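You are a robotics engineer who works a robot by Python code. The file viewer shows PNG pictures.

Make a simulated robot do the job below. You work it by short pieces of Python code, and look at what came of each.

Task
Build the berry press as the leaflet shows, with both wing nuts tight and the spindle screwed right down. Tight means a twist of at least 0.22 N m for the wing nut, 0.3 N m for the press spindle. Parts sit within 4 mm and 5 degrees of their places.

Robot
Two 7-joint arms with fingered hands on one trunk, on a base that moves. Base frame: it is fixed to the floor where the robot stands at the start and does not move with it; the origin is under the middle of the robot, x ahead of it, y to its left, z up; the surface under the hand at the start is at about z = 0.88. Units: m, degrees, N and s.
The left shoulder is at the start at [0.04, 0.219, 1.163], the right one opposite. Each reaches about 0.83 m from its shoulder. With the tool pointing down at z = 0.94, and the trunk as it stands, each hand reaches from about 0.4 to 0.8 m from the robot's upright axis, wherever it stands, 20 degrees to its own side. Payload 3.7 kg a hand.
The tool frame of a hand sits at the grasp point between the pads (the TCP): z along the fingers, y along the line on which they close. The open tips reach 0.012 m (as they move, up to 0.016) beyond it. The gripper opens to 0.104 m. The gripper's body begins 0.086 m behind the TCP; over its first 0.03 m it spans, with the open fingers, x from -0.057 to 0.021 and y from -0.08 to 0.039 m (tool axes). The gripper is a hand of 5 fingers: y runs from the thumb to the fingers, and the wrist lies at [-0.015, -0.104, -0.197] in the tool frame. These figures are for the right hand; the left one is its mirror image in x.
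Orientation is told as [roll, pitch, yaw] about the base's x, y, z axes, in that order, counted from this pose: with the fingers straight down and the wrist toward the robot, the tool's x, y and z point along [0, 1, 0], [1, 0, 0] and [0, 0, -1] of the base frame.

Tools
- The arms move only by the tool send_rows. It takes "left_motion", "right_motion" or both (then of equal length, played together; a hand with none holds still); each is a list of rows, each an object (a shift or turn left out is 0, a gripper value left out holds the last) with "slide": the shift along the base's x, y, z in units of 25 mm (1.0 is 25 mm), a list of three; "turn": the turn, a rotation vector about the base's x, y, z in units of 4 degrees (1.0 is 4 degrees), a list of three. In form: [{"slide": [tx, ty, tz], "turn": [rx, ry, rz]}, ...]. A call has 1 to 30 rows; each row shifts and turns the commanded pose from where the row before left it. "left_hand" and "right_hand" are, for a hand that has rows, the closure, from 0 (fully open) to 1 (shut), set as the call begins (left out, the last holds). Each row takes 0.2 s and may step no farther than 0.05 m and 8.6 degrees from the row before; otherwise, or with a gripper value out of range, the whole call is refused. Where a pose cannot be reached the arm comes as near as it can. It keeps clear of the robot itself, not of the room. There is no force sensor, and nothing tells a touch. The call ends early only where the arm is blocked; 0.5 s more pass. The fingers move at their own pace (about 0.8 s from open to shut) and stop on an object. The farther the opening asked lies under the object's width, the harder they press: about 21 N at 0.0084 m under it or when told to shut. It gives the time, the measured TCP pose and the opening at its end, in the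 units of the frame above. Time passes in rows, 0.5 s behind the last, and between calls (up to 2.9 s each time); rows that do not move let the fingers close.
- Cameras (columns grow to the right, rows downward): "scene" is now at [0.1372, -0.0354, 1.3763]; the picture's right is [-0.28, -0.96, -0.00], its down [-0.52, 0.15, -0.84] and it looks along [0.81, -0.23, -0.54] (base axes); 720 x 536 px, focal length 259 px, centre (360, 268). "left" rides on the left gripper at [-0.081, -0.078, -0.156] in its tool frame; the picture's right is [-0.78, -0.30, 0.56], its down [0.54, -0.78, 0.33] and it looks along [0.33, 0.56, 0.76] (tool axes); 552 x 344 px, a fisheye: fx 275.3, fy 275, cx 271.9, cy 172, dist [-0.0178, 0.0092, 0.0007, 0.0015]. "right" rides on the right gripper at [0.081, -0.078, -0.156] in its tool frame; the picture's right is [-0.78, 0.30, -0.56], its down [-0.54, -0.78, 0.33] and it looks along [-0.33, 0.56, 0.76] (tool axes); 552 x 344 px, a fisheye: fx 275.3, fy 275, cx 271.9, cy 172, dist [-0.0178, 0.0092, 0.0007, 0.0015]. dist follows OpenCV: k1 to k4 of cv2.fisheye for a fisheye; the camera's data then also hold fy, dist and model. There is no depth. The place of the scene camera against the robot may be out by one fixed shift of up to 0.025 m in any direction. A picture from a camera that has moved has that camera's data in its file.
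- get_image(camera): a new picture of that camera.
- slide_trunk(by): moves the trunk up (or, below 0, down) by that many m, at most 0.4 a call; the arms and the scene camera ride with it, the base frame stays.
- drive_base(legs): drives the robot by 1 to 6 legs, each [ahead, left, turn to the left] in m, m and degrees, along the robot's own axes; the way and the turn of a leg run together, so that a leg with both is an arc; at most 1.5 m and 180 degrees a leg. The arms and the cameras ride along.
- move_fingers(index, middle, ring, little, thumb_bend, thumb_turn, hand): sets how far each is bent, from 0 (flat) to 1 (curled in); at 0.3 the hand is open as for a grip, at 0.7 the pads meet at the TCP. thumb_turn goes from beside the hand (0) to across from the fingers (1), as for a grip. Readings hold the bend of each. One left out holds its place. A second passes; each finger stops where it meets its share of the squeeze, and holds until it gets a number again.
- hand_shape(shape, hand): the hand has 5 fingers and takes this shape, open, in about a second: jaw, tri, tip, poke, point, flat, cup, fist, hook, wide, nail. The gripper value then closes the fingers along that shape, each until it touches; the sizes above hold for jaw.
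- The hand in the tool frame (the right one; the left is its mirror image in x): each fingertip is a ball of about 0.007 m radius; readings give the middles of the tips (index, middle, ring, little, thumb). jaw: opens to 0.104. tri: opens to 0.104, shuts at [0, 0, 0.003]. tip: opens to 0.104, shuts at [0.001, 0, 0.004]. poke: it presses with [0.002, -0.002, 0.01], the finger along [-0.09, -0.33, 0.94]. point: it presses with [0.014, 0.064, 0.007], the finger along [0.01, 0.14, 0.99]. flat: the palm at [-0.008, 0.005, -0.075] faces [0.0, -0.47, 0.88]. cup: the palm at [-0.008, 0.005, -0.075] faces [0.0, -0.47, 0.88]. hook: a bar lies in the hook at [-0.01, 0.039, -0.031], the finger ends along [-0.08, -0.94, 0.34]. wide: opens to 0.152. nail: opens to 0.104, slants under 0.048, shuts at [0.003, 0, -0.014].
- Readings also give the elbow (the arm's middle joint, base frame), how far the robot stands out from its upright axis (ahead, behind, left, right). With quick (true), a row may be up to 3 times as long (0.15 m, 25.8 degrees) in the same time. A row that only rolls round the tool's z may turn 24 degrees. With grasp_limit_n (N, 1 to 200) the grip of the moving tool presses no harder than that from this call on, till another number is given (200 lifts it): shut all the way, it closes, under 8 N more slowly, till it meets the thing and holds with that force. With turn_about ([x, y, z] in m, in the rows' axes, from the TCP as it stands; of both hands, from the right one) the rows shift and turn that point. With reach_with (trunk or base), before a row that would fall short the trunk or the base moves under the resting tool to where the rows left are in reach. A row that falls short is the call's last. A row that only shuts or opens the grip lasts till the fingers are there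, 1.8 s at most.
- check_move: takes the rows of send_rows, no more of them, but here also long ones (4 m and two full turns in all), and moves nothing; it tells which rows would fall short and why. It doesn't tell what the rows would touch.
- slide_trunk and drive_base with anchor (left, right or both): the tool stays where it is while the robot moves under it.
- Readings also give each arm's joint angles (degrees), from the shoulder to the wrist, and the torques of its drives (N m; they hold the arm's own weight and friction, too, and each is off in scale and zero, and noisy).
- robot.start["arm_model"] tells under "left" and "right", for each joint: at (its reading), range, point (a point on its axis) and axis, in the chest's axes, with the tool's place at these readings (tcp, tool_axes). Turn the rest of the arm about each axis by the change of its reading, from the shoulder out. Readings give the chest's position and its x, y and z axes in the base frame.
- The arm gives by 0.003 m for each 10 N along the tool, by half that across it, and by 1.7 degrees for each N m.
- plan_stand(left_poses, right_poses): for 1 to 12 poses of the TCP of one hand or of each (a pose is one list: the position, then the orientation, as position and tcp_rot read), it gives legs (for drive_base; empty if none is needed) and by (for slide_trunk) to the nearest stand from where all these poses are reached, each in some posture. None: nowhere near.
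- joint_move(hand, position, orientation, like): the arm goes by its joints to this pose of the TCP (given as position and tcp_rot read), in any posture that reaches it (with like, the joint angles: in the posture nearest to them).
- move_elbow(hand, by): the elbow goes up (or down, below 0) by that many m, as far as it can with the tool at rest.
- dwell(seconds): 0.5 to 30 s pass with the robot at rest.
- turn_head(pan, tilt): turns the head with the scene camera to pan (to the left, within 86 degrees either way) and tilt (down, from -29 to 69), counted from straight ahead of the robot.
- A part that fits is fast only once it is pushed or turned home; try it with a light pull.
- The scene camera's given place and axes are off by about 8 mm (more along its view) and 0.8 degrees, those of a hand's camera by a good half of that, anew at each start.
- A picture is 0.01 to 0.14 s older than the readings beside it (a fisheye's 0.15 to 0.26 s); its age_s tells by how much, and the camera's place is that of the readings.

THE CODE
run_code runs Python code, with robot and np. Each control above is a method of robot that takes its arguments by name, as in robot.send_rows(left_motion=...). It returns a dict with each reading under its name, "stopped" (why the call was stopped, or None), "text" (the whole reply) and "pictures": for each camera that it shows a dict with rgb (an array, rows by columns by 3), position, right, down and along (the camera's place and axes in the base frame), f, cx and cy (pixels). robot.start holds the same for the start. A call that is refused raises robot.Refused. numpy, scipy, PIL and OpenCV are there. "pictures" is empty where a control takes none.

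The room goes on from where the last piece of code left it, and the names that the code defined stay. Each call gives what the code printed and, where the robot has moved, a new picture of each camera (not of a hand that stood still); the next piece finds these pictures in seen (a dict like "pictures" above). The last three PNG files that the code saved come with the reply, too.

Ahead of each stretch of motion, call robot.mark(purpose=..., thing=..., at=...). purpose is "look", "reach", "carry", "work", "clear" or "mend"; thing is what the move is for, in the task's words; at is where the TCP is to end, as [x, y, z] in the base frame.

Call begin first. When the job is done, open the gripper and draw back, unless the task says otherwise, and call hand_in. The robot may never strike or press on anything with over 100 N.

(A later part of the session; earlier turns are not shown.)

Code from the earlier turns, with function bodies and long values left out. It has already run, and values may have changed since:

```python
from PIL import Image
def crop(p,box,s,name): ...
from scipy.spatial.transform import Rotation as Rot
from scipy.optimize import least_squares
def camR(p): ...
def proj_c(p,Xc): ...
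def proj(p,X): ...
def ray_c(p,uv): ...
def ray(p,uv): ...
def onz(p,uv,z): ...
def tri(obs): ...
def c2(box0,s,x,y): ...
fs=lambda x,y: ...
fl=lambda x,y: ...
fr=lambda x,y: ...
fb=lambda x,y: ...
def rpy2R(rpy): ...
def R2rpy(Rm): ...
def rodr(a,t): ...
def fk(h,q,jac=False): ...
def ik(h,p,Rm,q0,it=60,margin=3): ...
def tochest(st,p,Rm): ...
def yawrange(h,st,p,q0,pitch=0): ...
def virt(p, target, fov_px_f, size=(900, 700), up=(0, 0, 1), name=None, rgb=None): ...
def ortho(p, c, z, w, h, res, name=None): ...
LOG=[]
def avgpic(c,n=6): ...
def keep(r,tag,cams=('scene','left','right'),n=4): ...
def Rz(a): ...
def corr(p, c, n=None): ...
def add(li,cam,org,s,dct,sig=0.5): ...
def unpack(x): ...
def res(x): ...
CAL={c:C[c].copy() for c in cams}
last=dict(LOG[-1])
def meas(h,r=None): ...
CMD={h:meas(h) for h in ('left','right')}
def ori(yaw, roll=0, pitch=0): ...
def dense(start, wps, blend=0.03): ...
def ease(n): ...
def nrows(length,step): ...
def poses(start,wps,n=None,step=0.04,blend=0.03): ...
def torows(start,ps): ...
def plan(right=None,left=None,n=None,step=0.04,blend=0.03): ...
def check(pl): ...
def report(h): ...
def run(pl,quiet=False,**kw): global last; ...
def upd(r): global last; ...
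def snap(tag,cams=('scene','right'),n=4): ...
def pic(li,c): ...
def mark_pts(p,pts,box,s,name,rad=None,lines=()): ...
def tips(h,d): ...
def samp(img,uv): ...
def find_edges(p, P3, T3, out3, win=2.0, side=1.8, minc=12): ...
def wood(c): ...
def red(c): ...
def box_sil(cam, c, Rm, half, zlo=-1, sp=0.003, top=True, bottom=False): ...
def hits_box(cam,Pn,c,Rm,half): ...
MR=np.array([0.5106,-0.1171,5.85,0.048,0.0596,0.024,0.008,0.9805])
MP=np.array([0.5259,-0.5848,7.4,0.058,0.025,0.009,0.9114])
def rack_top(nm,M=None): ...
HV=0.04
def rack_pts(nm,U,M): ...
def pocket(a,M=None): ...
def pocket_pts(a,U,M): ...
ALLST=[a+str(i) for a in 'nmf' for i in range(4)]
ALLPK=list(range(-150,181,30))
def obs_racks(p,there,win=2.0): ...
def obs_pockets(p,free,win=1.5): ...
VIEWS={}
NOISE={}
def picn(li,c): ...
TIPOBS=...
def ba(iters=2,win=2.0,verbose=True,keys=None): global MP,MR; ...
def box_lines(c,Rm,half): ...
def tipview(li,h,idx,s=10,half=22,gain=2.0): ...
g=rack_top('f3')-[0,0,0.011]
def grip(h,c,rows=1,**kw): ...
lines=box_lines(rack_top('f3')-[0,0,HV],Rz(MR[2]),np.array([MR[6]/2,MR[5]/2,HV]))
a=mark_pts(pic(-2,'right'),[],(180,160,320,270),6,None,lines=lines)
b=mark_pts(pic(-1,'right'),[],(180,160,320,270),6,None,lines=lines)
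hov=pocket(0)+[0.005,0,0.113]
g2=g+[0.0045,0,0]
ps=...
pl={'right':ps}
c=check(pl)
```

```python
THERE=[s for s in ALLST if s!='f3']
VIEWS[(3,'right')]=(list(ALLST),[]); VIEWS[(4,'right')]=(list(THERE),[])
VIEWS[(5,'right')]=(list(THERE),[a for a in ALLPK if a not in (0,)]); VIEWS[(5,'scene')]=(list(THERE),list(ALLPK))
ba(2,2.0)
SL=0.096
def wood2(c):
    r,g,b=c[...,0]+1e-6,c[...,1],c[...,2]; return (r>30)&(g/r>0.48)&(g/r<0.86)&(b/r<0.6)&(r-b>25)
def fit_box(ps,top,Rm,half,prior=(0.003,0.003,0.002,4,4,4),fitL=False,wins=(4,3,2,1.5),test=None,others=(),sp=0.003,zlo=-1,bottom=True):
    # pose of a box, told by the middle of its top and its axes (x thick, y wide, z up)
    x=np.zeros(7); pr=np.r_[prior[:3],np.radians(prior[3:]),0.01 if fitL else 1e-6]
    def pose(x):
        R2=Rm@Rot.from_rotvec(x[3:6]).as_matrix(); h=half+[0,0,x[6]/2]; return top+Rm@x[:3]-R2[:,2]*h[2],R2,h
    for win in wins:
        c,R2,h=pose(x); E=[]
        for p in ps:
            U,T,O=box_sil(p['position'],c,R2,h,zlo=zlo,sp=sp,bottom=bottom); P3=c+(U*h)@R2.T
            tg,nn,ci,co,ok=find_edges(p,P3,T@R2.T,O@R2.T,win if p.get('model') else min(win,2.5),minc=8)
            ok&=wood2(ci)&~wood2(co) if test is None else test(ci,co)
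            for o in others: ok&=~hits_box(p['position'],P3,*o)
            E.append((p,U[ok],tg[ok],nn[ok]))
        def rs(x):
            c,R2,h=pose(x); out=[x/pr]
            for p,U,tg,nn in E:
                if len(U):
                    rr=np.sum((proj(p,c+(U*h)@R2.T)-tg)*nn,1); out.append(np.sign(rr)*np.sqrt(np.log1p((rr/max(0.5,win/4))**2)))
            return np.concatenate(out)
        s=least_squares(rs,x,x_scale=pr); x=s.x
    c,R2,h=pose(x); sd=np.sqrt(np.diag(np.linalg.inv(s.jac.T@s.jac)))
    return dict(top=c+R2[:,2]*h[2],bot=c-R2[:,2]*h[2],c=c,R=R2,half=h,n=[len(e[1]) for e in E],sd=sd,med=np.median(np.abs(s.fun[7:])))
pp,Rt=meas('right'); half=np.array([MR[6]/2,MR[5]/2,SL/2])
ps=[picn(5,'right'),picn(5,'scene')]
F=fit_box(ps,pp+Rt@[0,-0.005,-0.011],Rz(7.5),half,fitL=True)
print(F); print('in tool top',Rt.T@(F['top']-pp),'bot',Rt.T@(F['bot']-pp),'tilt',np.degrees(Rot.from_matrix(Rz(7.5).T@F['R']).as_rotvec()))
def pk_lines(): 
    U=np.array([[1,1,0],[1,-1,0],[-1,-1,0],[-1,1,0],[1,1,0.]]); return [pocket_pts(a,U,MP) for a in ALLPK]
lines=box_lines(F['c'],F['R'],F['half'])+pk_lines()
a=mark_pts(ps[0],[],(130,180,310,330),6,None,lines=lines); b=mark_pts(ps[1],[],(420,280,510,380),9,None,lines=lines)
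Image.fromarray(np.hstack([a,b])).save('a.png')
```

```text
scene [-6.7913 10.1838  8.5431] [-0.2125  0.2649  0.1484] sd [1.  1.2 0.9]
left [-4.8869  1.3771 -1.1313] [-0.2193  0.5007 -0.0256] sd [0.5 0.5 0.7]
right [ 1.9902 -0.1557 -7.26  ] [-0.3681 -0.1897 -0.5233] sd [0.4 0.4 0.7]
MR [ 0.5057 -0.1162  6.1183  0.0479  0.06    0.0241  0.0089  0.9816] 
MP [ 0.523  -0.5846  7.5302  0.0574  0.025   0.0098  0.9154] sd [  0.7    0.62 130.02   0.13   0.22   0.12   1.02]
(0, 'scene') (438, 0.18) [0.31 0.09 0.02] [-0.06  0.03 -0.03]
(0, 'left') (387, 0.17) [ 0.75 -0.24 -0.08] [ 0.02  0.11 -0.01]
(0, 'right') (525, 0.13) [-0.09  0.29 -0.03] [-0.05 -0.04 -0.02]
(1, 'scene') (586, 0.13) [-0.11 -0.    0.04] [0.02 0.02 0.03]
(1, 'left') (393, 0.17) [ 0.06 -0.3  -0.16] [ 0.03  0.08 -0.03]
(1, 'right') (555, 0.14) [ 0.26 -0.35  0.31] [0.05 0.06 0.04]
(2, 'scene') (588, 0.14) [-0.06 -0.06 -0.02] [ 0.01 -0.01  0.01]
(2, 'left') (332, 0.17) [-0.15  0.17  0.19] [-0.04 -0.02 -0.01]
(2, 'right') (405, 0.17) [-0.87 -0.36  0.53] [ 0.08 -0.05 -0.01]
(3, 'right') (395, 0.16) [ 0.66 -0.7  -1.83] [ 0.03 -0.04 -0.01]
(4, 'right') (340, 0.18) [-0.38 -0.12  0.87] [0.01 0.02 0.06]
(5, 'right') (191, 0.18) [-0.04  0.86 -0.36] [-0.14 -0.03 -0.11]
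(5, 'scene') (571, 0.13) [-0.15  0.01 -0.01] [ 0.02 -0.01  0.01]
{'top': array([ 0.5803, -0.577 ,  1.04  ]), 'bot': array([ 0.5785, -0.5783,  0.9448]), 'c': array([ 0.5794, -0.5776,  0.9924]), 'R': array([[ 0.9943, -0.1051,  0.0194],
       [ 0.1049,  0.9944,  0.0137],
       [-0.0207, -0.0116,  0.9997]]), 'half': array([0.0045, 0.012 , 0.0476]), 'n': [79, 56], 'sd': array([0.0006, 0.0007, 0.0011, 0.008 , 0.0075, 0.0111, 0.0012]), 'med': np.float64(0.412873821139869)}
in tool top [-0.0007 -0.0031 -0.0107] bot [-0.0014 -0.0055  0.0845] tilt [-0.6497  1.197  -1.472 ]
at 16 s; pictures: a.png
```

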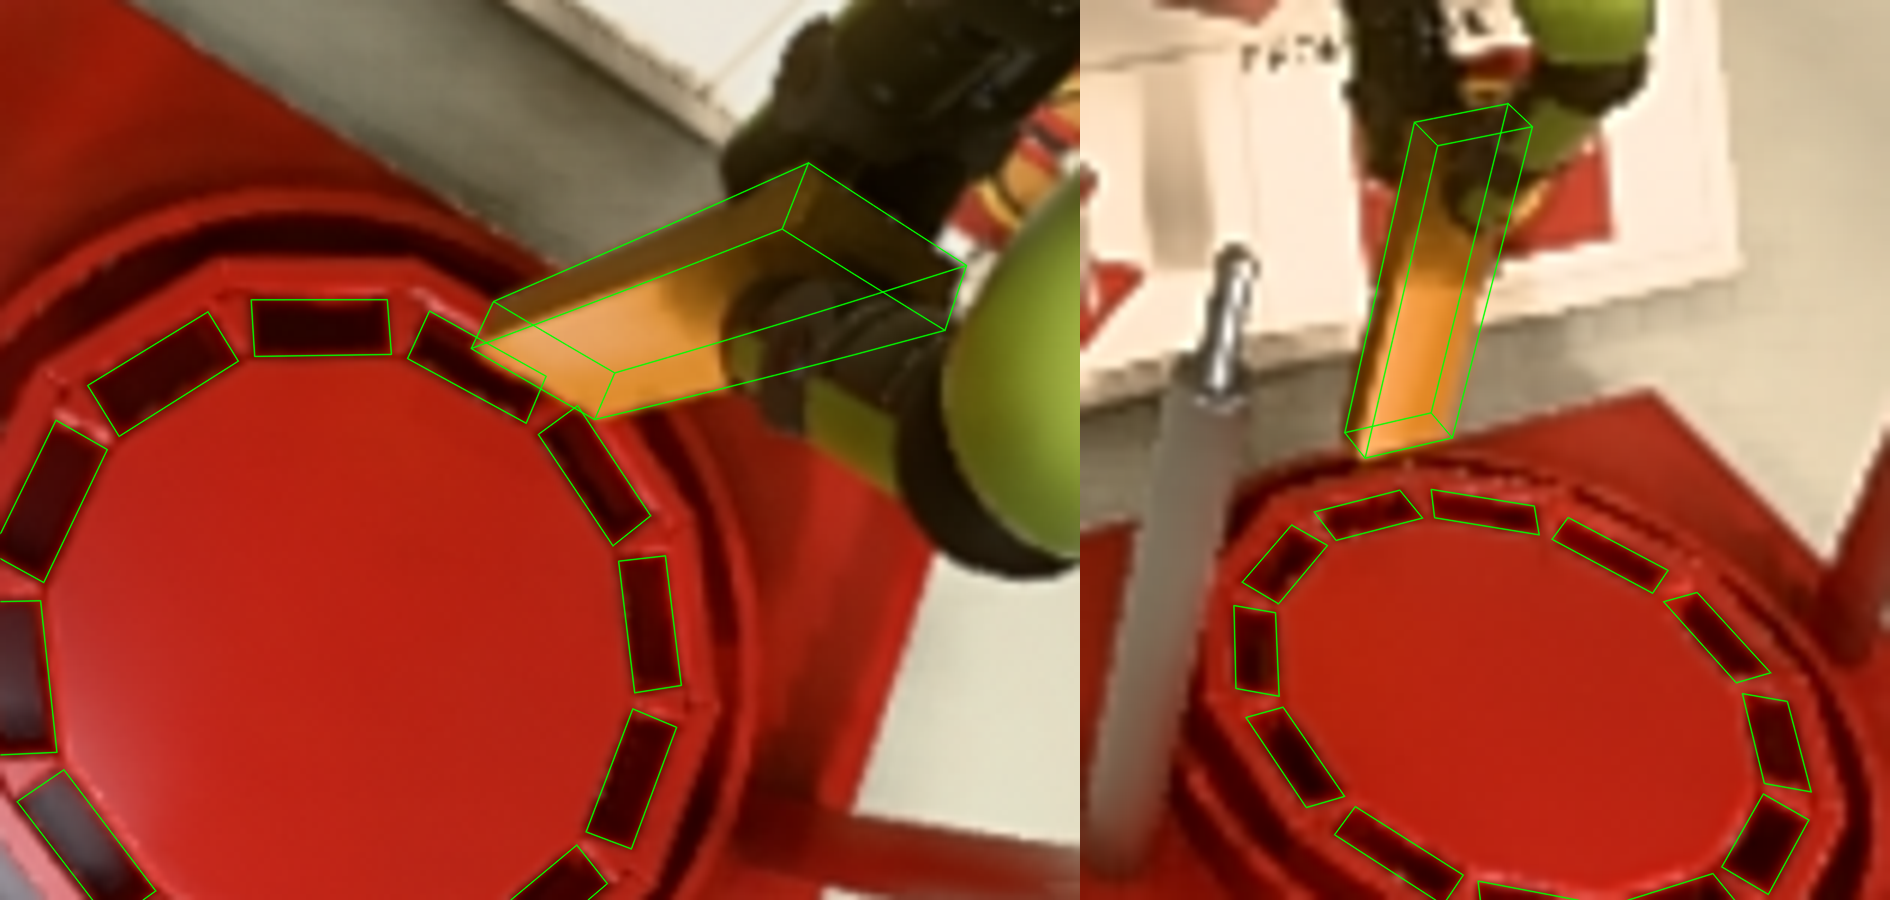

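```python
SL=0.095
def cmd_for(h,F,bot,Rw,key='bot'):
    # the commanded pose that brings the measured part (F) to the wanted place
    D=Rw@F['R'].T; p,Rm=CMD[h]
    return bot+D@(p-F[key]),D@Rm
robot.mark(purpose='carry',thing='first stave',at=[float(v) for v in cmd_for('right',F,pocket(0)-[0,0,0.015],Rz(MP[2]))[0]])
w=[cmd_for('right',F,pocket(0)+[0,0,dz],Rz(MP[2])) for dz in (0.02,0.011,0.005,0.001,-0.003,-0.007)]
r=run({'right':w}); print(last['right_joint torques'],LOG[5]['right_joint torques'])
d=snap('p0 in 7')
def held(li,h='right',guess=None,show=True,others=(),cams_=('right','scene'),prior=(0.002,0.002,0.002,2,2,2)):
    ps=[picn(li,c) for c in cams_]; pp,Rt=meas(h,LOG[li])
    F=fit_box(ps,pp+Rt@guess[0],Rt@guess[1],np.array([MR[6]/2,MR[5]/2,SL/2]),prior=prior,others=others)
    F['tool']=(Rt.T@(F['top']-pp),Rt.T@F['R'])
    if show:
        lines=box_lines(F['c'],F['R'],F['half'])+pk_lines(); ims=[]
        for p in ps:
            u,v=np.round(proj(p,F['c']-[0,0,0.015])[0]).astype(int)
            ims.append(mark_pts(p,[],(u-60,v-50,u+60,v+50),6,None,lines=lines) if p.get('model') else mark_pts(p,[],(u-30,v-37,u+30,v+38),8,None,lines=lines))
        Image.fromarray(np.hstack(ims)).save('a.png')
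    return F
def rel(F,a):
    Rp=Rz(MP[2]+a); Rr=Rp.T@F['R']
    if Rr[0,0]<0: Rr=Rr@Rz(180)
    print('bottom - pocket (radial, tangential, z) mm',np.round(Rp.T@(F['bot']-pocket(a))*1000,1),'tilt',np.round(np.degrees(Rot.from_matrix(Rr).as_rotvec()),1),'n',F['n'],'in tool',np.round(F['tool'][0]*1000,1) if 'tool' in F else '')
G=(Rt.T@(F['top']-pp),Rt.T@F['R'])
VIEWS[(6,'right')]=(list(THERE),[a for a in ALLPK if a not in (0,)]); VIEWS[(6,'scene')]=(list(THERE),[a for a in ALLPK if a not in (0,)])
def register(li,c,there,free,win=2.0):
    # the picture's own small pose error, from the racks and pockets in it
    n=np.zeros(6); sg=np.r_[[0.0008]*3,[0.002]*3]; raw=LOG[li]['pics'][c]
    for it in range(2):
        q=corr(raw,CAL[c],n); E=obs_racks(q,there,win)+obs_pockets(q,free,win)
        if not E: break
        P3=np.concatenate([(rack_pts(e[1],e[2],MR) if e[0]=='r' else pocket_pts(e[1],e[2],MP)) for e in E]); tg=np.concatenate([e[3] for e in E]); nn=np.concatenate([e[4] for e in E])
        def rs(n):
            rr=np.sum((proj(corr(raw,CAL[c],n),P3)-tg)*nn,1); return np.r_[np.sign(rr)*np.sqrt(np.log1p((rr/0.5)**2))*0.6,n/sg]
        n=least_squares(rs,n,x_scale=sg).x
    NOISE[(li,c)]=n; VIEWS[(li,c)]=(list(there),list(free))
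    print(c,'reg',sum(len(e[2]) for e in E),np.round(n[:3]*1000,1),np.round(np.degrees(n[3:]),2))
for c in ('right','scene'): register(6,c,*VIEWS[(6,c)])
F6=held(6,guess=G); rel(F6,0)
```

```text
right t 17.6 at [ 0.5828 -0.5758  0.994 ] rot [0.6, -1.2, 9.0] meas-cmd mm [-1.2  0.7  0.9] deg [-0. -0.  0.] open 0.0018 q [ 77  77 -70 115  67 -67  39]
[8.88, 2.7, 6.99, 0.76, -0.47, 0.76, 0.09] [9.43, 0.98, 6.96, 0.3, -0.55, 0.63, 0.06]
LOG 6 p0 in 7
right reg 153 [ 0.5 -1.  -1.3] [ 0.04  0.02 -0.05]
scene reg 548 [-0.2 -0.  -0. ] [ 0.01 -0.   -0.  ]
bottom - pocket (radial, tangential, z) mm [ 1.2 -0.3 -2.5] tilt [-2.1 -2.  -1. ] n [68, 55] in tool [  2.5  -4.7 -13.8]
at 18 s; pictures: scene, right, a.png
```

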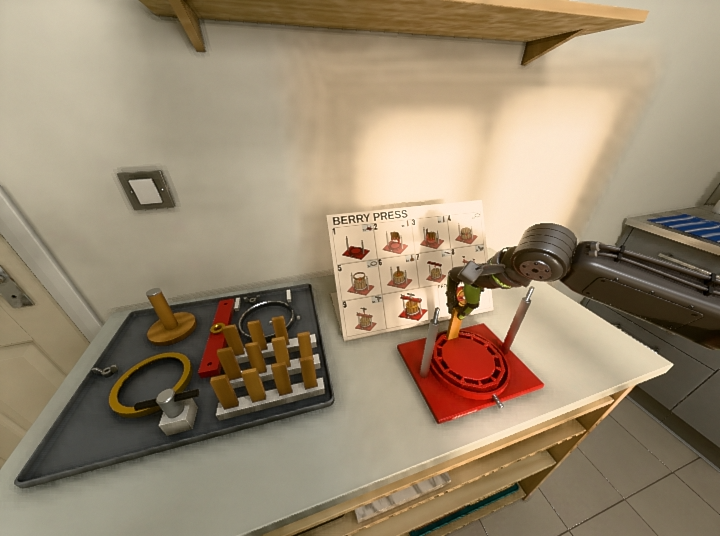

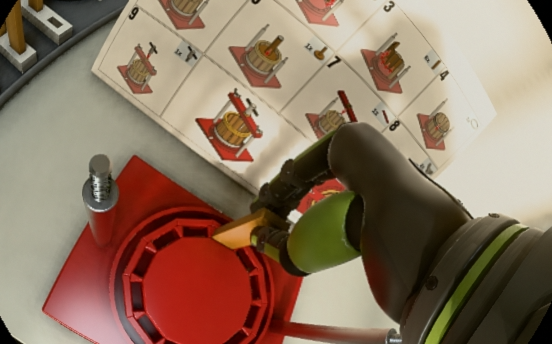

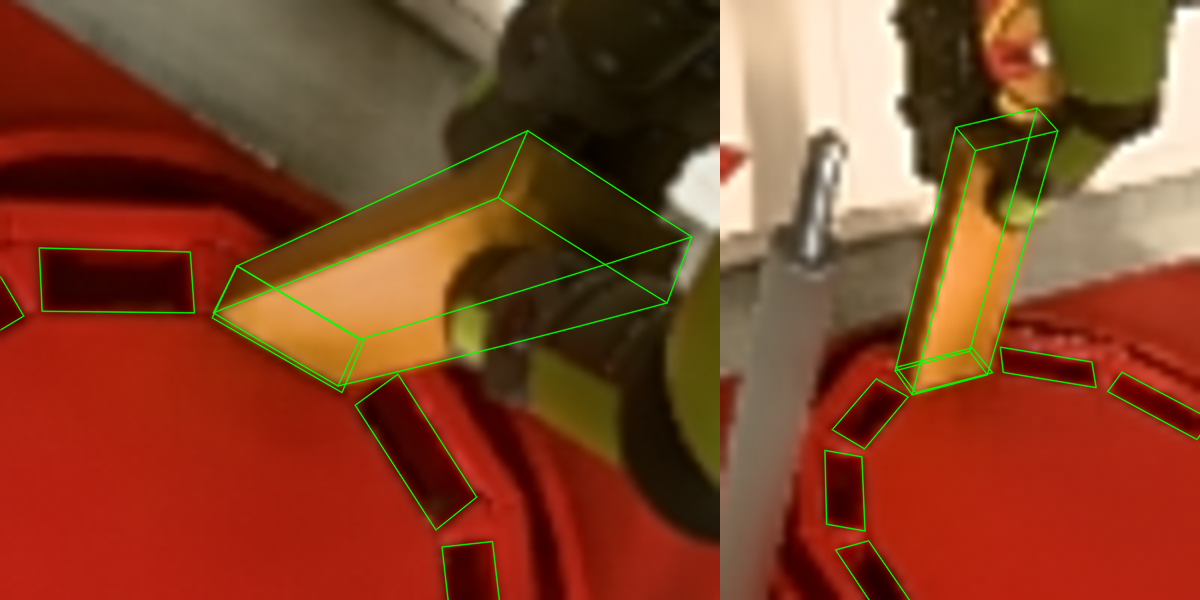

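```python
robot.mark(purpose='work',thing='first stave',at=[float(v) for v in cmd_for('right',F,pocket(0)-[0,0,0.02],Rz(MP[2]))[0]])
w=[cmd_for('right',F,pocket(0)+[0,0,dz],Rz(MP[2])) for dz in (-0.011,-0.014,-0.017,-0.0195)]
r=run({'right':w}); print(last['right_joint torques'],[last['right_fingertips'][i] for i in (0,1,4)])
d=snap('p0 in 19')
def side(lis,c,box,s,name,gam=1.5):
    ims=[]
    for li in lis:
        im=Image.fromarray((255*(LOG[li]['pics'][c]['rgb']/255.)**(1/gam)).astype(np.uint8)).crop(box); ims.append(np.array(im.resize((int(im.width*s),int(im.height*s)),Image.BICUBIC)))
    Image.fromarray(np.hstack(ims)).save(name)
side([5,6,7],'right',(200,190,300,270),6,'a.png')
```

```text
right t 18.8 at [ 0.5843 -0.5742  0.9516] rot [1.1, -3.1, 10.4] meas-cmd mm [-0.2  1.7  7.2] deg [-0.  -0.7 -0.1] open 0.0022 q [ 70  78 -72 115  62 -57  40]
[4.61, 3.16, 3.04, 0.85, 0.11, -0.21, -0.06] [[0.008, 0.002, 0.003], [-0.0071, 0.0042, 0.0033], [0.0009, -0.01, 0.0002]]
LOG 7 p0 in 19
at 19 s; pictures: scene, right, a.png
```

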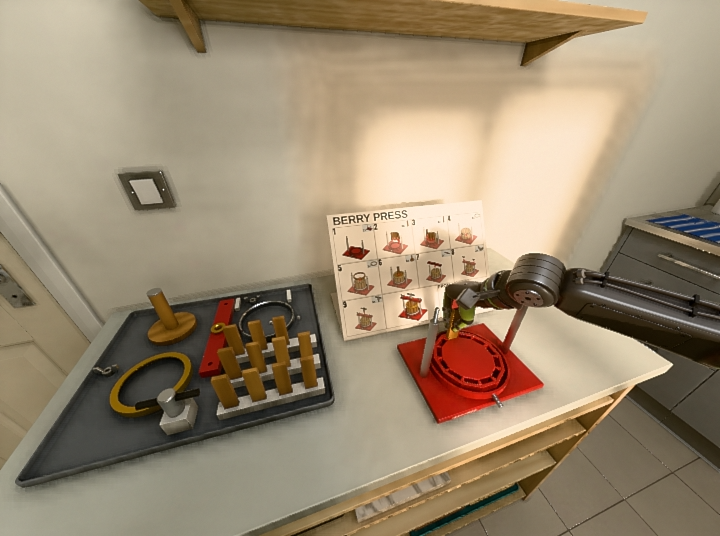

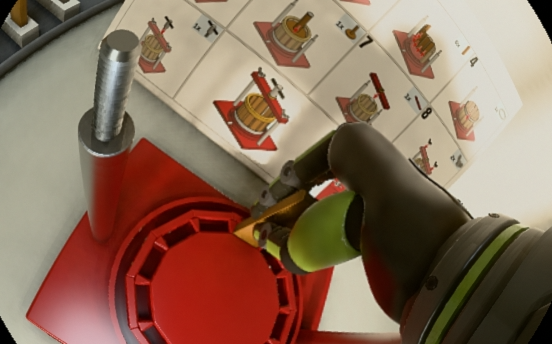

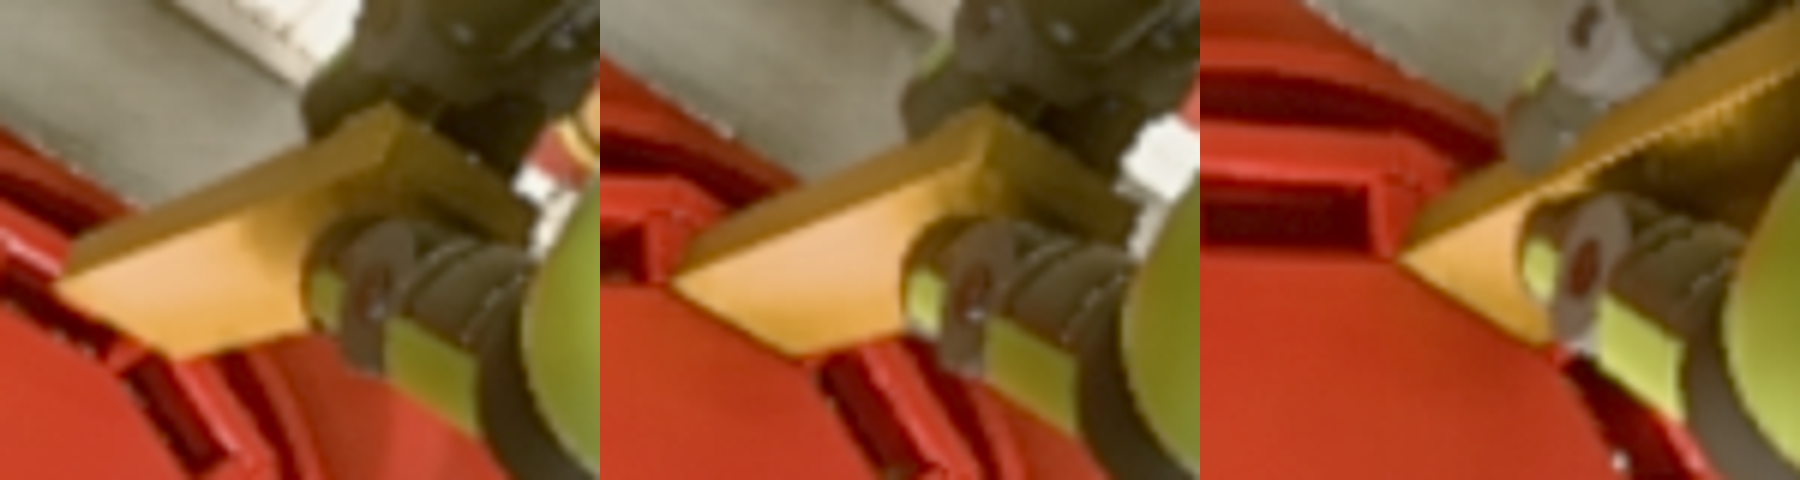

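```python
def cmd_for(h,F,bot,Rw,key='bot'):
    D=Rw@F['R'].T; p,Rm=F['cmd']      # the command that stood when F was measured
    return bot+D@(p-F[key]),D@Rm
p0,Rc=CMD['right']; Rn=ori(8.5,0,-1)
robot.mark(purpose='work',thing='first stave (light pull)',at=[float(v) for v in p0+[0,0,0.014]])
r=run({'right':[(p0+[0,0,0.004],Rc),(p0+[0,0,0.007],Rc),(p0+[0,0,0.007],Rc),(p0+[0,0,0.007],Rc),(p0+[0,0,0.010],Rc),(p0+[0,0,0.014],Rc)]},grasp_limit_n=4,right_hand=1.0)
print(last['right_joint torques'],[last['right_fingertips'][i] for i in (0,1,4)])
d=snap('p0 pull')
side([7,8],'right',(200,160,340,270),6,'a.png'); side([7,8],'scene',(420,280,500,370),9,'b.png',1)
```

```text
right t 20.5 at [ 0.5825 -0.5753  0.9594] rot [1.1, -2.5, 10.4] meas-cmd mm [-2.   0.6  1. ] deg [-0.1 -0.1 -0.1] open 0.0014 q [ 76  79 -76 116  64 -58  40]
[8.39, 1.87, 7.35, 0.52, -0.46, 0.71, 0.03] [[0.008, 0.0017, 0.0038], [-0.0088, 0.003, 0.004], [-0.0013, -0.0138, 0.0022]]
LOG 8 p0 pull
at 20 s; pictures: scene, right, a.png, b.png
```

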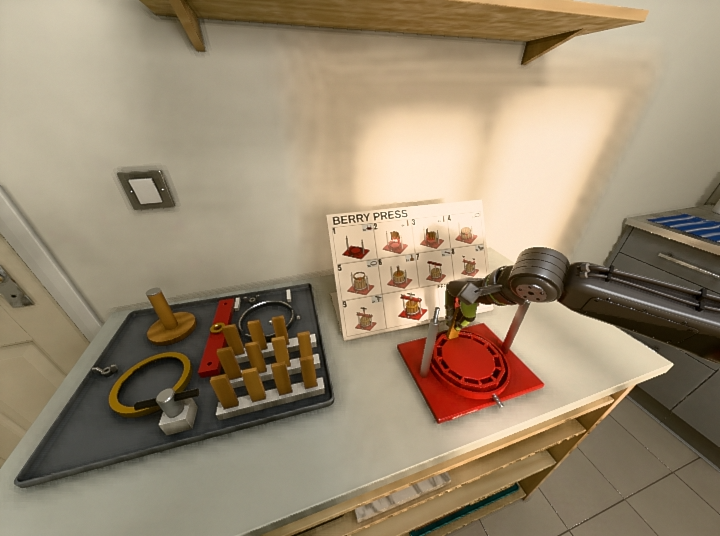

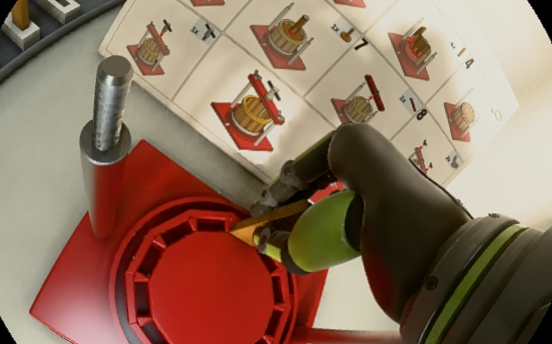

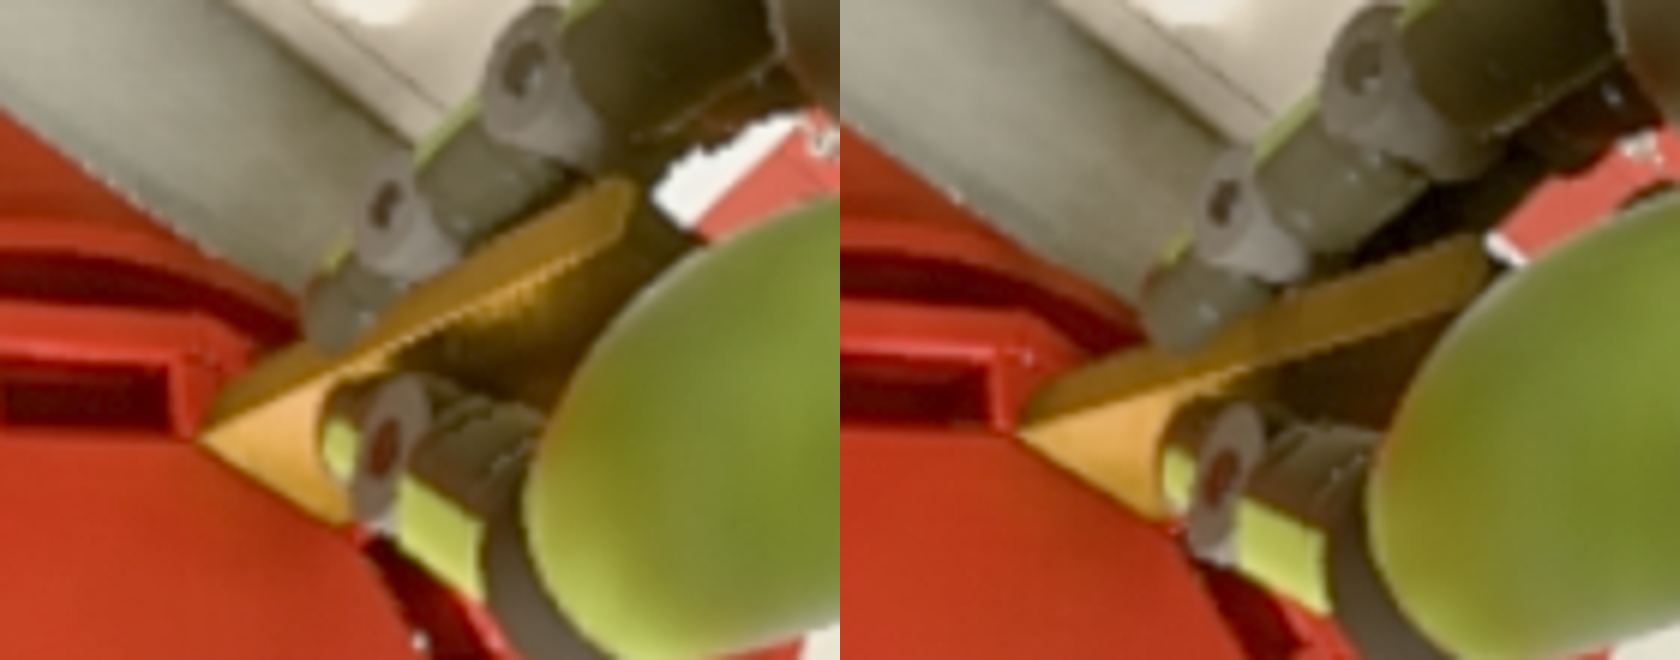

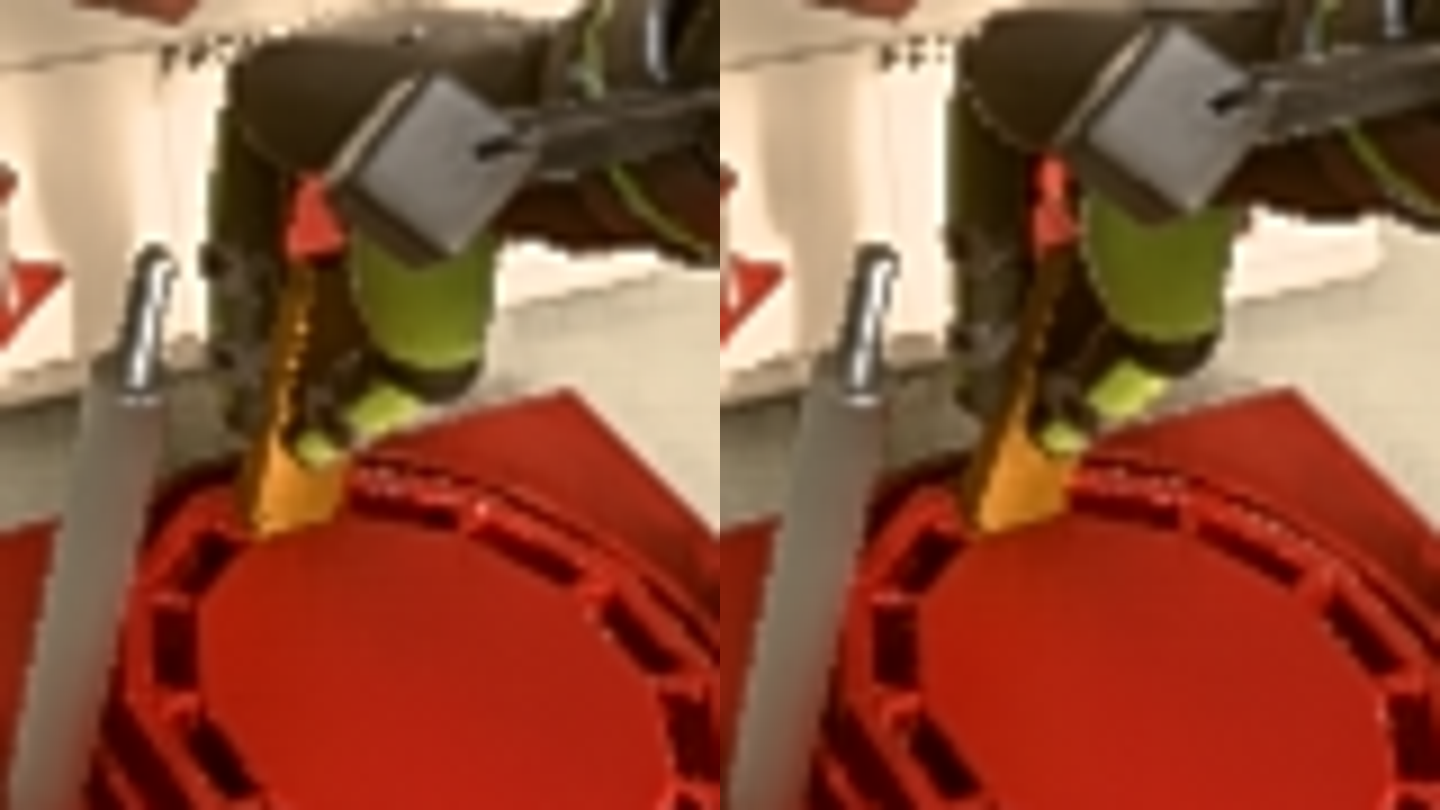

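```python
half=np.array([MR[6]/2,MR[5]/2,SL/2]); ims=[]
for li,top,tl in ((7,pocket(0)+[0.003,0,0.080],2),(8,pocket(0)+[-0.006,0,0.088],-4)):
    for c in ('right','scene'): register(li,c,THERE,[a for a in ALLPK if a not in (0,)])
    ps=[picn(li,'right'),picn(li,'scene')]
    Fx=fit_box(ps,top,Rz(7.5)@rodr(np.array([0,1.,0]),np.radians(tl)),half,prior=(0.004,0.003,0.006,4,4,4),zlo=-0.6,bottom=False,wins=(6,5,4,3,2,1.5)); rel(Fx,0); print(Fx['top'],Fx['sd'])
    ims.append(mark_pts(ps[0],[],(200,160,340,270),6,None,lines=box_lines(Fx['c'],Fx['R'],Fx['half'])+pk_lines()))
Image.fromarray(np.hstack(ims)).save('a.png')
crop(picn(8,'right'),(100,190,320,344),7,'b.png')
```

```text
right reg 127 [ 0.5  0.2 -0.2] [ 0.01  0.01 -0.08]
scene reg 543 [-0.2  0.  -0. ] [ 0.02 -0.    0.  ]
bottom - pocket (radial, tangential, z) mm [  1.1  -0.2 -13.8] tilt [0.2 1.5 0.8] n [23, 19] in tool 
[ 0.5837 -0.577   0.9966] [0.0019 0.0013 0.0021 0.0268 0.0381 0.0476 0.    ]
right reg 129 [-0.3 -0.1  0.4] [-0.01  0.01  0.06]
scene reg 543 [-0.2 -0.1  0. ] [ 0.01 -0.01  0.  ]
bottom - pocket (radial, tangential, z) mm [ 2.3 -1.2 -2.7] tilt [ 0.3 -5.   0.7] n [20, 19] in tool 
[ 0.5743 -0.5797  1.0073] [0.0017 0.0015 0.0027 0.0307 0.0337 0.0423 0.    ]
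at 20 s; pictures: a.png, b.png
```

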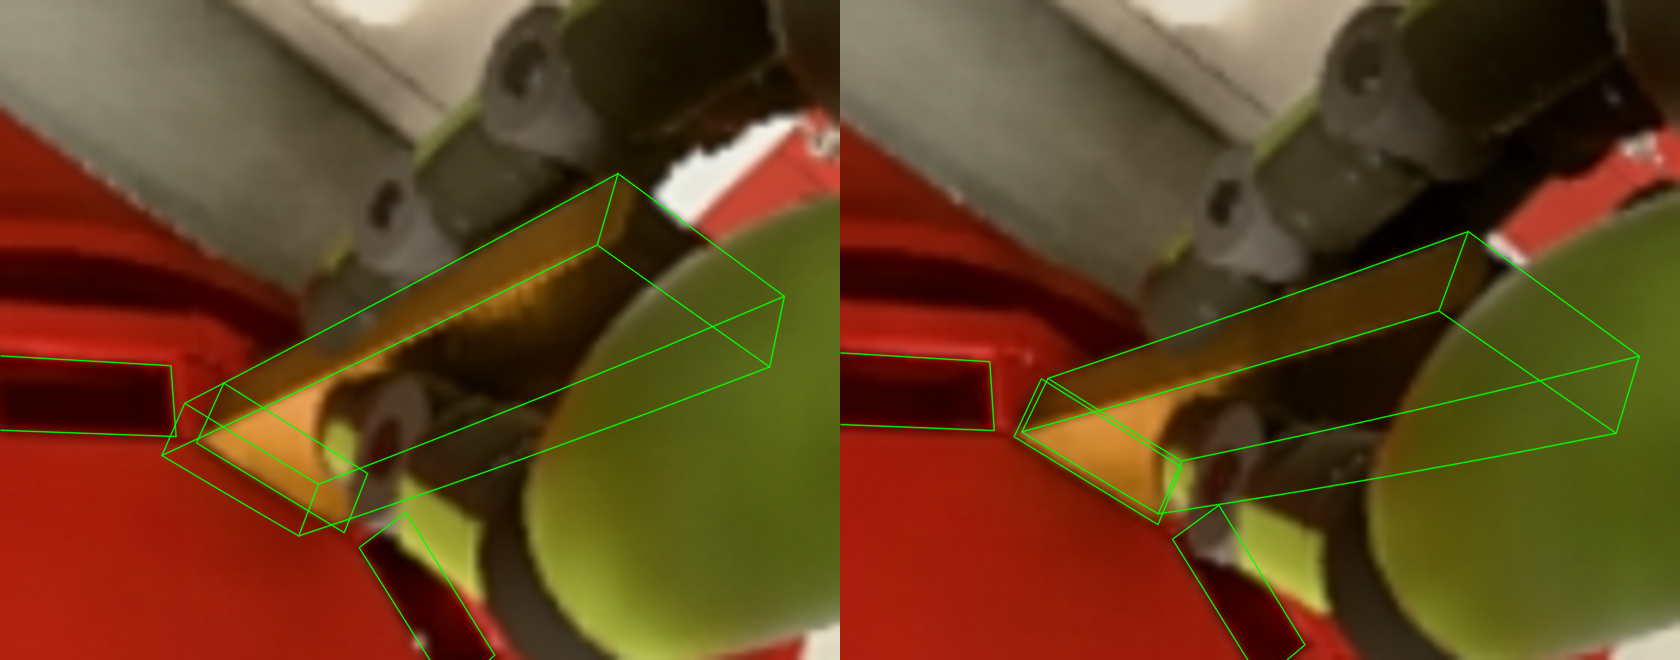

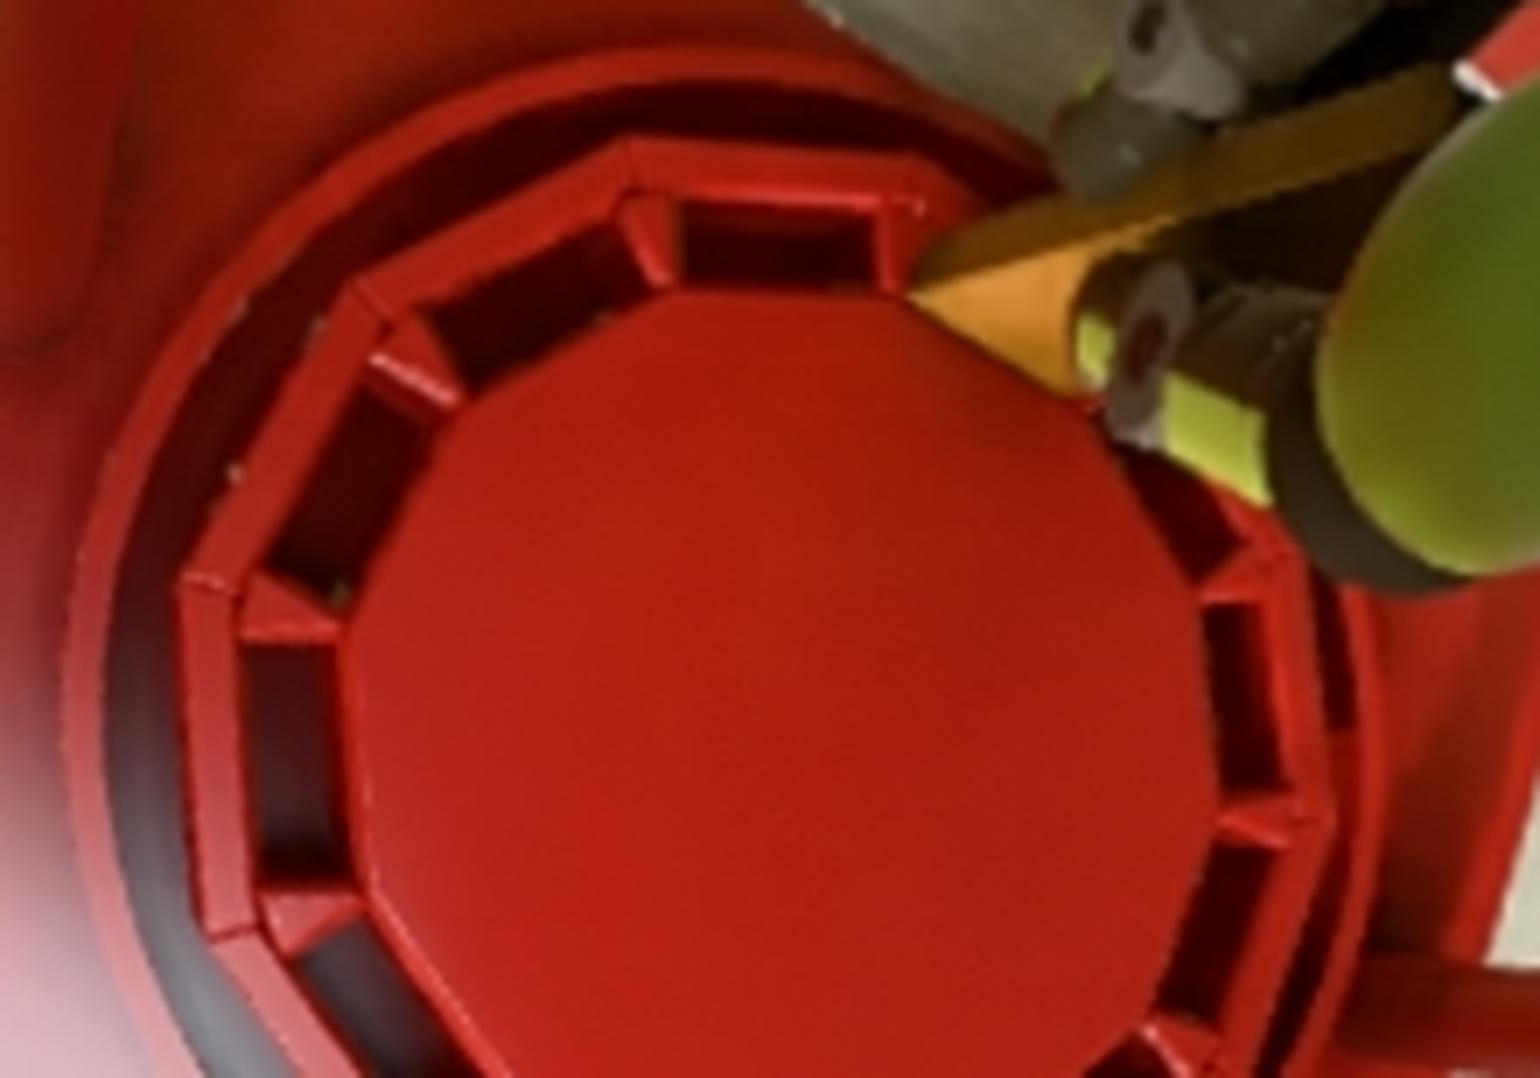

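```python
p0,Rc=CMD['right']; Rn=ori(8.5)
robot.mark(purpose='mend',thing='first stave',at=[float(v) for v in p0+[0.002,0,-0.011]])
r=run({'right':[(p0+[0.002,0.0005,-0.002],Rc),(p0+[0.002,0.0005,-0.006],Rc),(p0+[0.002,0.0005,-0.009],Rc),(p0+[0.002,0.0005,-0.0115],Rc)]},grasp_limit_n=8)
print(last['right_joint torques'],[last['right_fingertips'][i] for i in (0,1,4)])
d=snap('p0 back')
p0,Rc=CMD['right']
robot.mark(purpose='clear',thing='first stave',at=[float(v) for v in p0+[-0.004,0,0.085]])
r=run({'right':[(p0,Rc),(p0+[-0.001,0,0.003],Rc)]+poses((p0+[-0.001,0,0.003],Rc),[(p0+[-0.004,-0.001,0.085],Rn)],step=0.03)},right_hand=0.68,grasp_limit_n=200)
d=snap('p0 released')
side([9,10],'right',(170,160,330,290),5.5,'a.png'); side([9,10],'scene',(420,280,500,370),9,'b.png',1)
```

```text
right t 21.8 at [ 0.5855 -0.5724  0.9514] rot [1.1, -2.8, 10.4] meas-cmd mm [-1.   3.   4.5] deg [-0.1 -0.4 -0.1] open 0.0001 q [ 75  78 -77 115  63 -57  41]
[6.54, 2.98, 4.93, -0.2, -0.62, 0.01, -0.11] [[0.0082, 0.0005, 0.0032], [-0.0091, 0.0019, 0.0024], [-0.0015, -0.0115, 0.0018]]
LOG 9 p0 back
right t 24.4 at [ 0.5808 -0.575   1.0342] rot [-0.1, -0.2, 8.8] meas-cmd mm [-1.7  1.4  2.3] deg [-0.1 -0.2  0.3] open 0.0346 q [ 84  76 -70 114  72 -74  37]
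LOG 10 p0 released
at 24 s; pictures: scene, right, a.png, b.png
```

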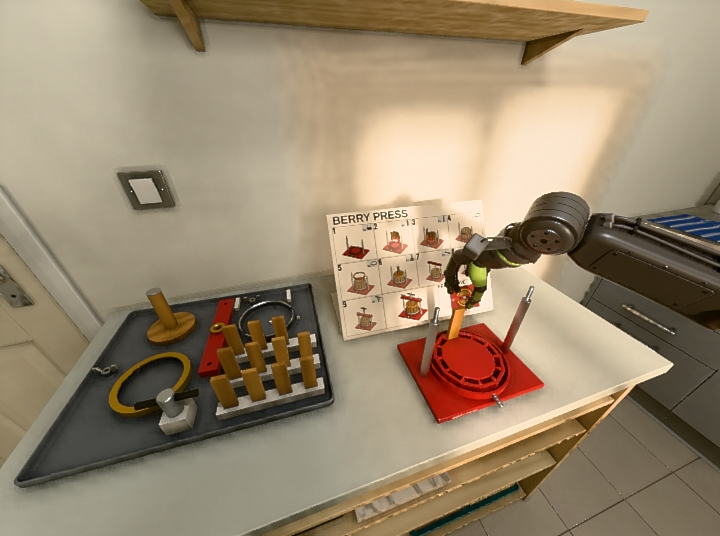

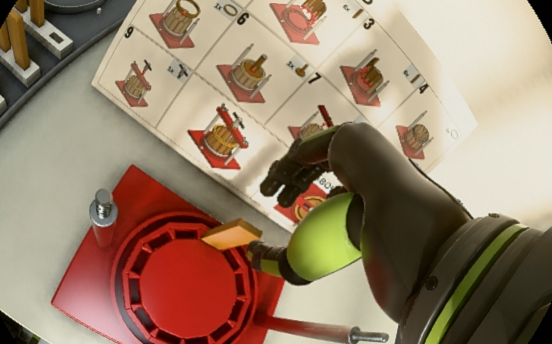

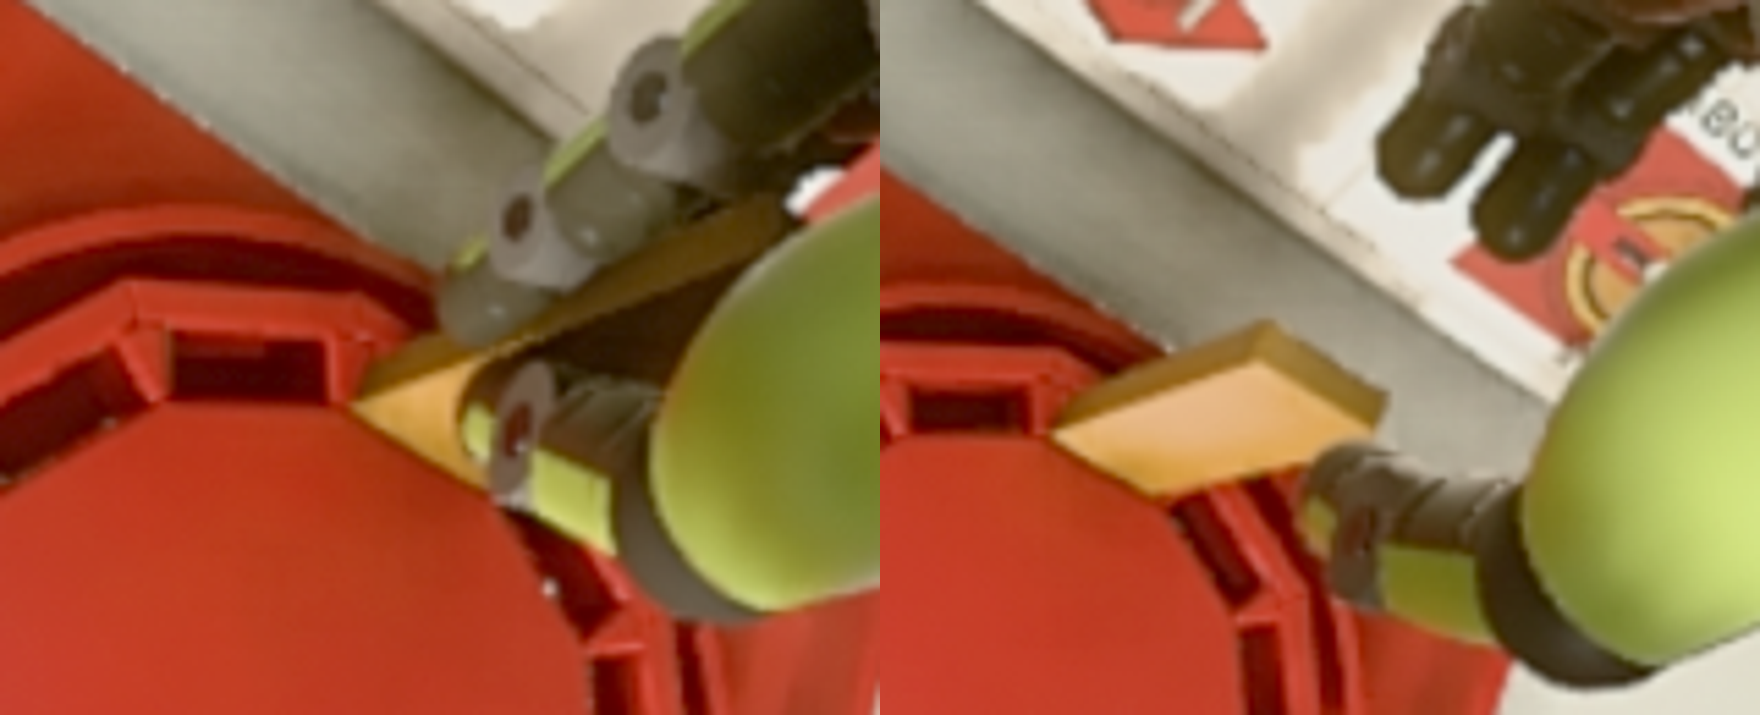

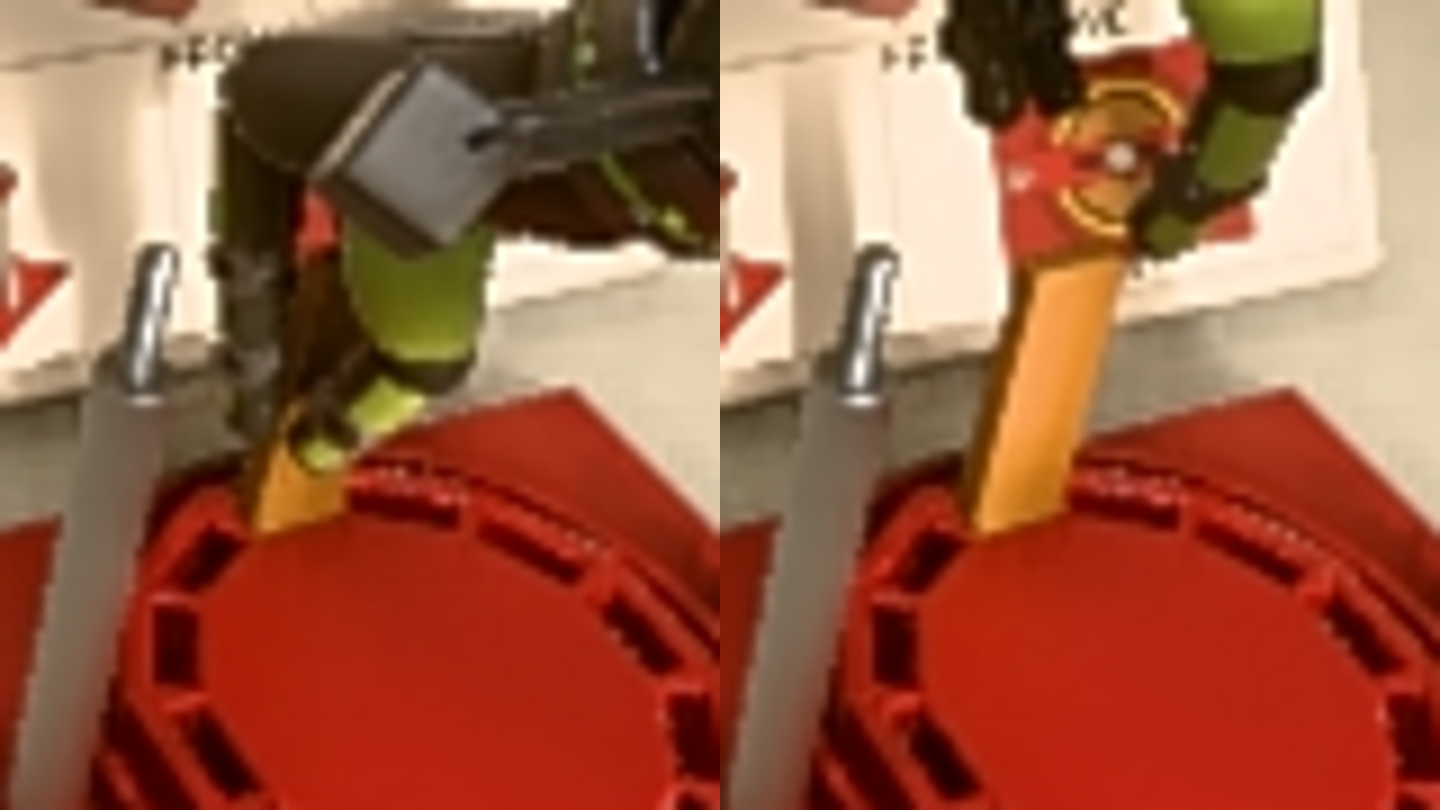

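```python
for c in ('right','scene'): register(10,c,THERE,[a for a in ALLPK if a not in (0,)])
def placed(li,a,cams_=('right','scene'),others=(),depth=0.012):
    ps=[picn(li,c) for c in cams_]
    Fx=fit_box(ps,pocket(a)+[0,0,SL-depth],Rz(MP[2]+a),np.array([MR[6]/2,MR[5]/2,SL/2]),prior=(0.002,0.002,0.004,2,2,2),zlo=-0.65,bottom=False,wins=(3,2,1.5),others=others)
    print('pocket',a,'top z',round(Fx['top'][2],4),end=' '); rel(Fx,a); return Fx
Fx=placed(10,0)
def circle(c,r,n=40,Rm=np.eye(3)):
    t=np.linspace(0,2*np.pi,n); return np.array(c)+np.c_[r*np.cos(t),r*np.sin(t),0*t]@Rm.T
def rodxy(s): return np.array([MP[0],MP[1],0])+Rz(MP[2])@np.array([0,0.1*s,0])
ims=[]
for li,box in ((8,(60,40,180,250)),(6,(50,100,170,310)),(10,(50,110,170,320))):
    ln=[circle(rodxy(1)+[0,0,z],rr) for z,rr in ((1.042,0.008),(1.075,0.004),(0.893,0.008))]
    ims.append(mark_pts(picn(li,'right'),[],box,5,None,lines=ln))
Image.fromarray(np.hstack(ims)).save('a.png')
ln=[circle(rodxy(s)+[0,0,z],rr) for z,rr in ((1.042,0.008),(1.075,0.004),(0.893,0.008)) for s in (1,-1)]
a=mark_pts(picn(10,'right'),[],(240,290,410,344),7,None,lines=ln); b=mark_pts(picn(10,'scene'),[],(400,275,570,385),7,None,lines=ln)
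Image.fromarray(np.vstack([a,b])).save('b.png')
```

```text
right reg 201 [-1.2  0.3  0.6] [-0.02 -0.09  0.06]
scene reg 542 [-0.2 -0.  -0.1] [ 0.01 -0.01  0.  ]
pocket 0 top z 0.9981 bottom - pocket (radial, tangential, z) mm [ -0.8   1.7 -12.3] tilt [1.  1.1 0. ] n [62, 43] in tool
at 24 s; pictures: a.png, b.png
```

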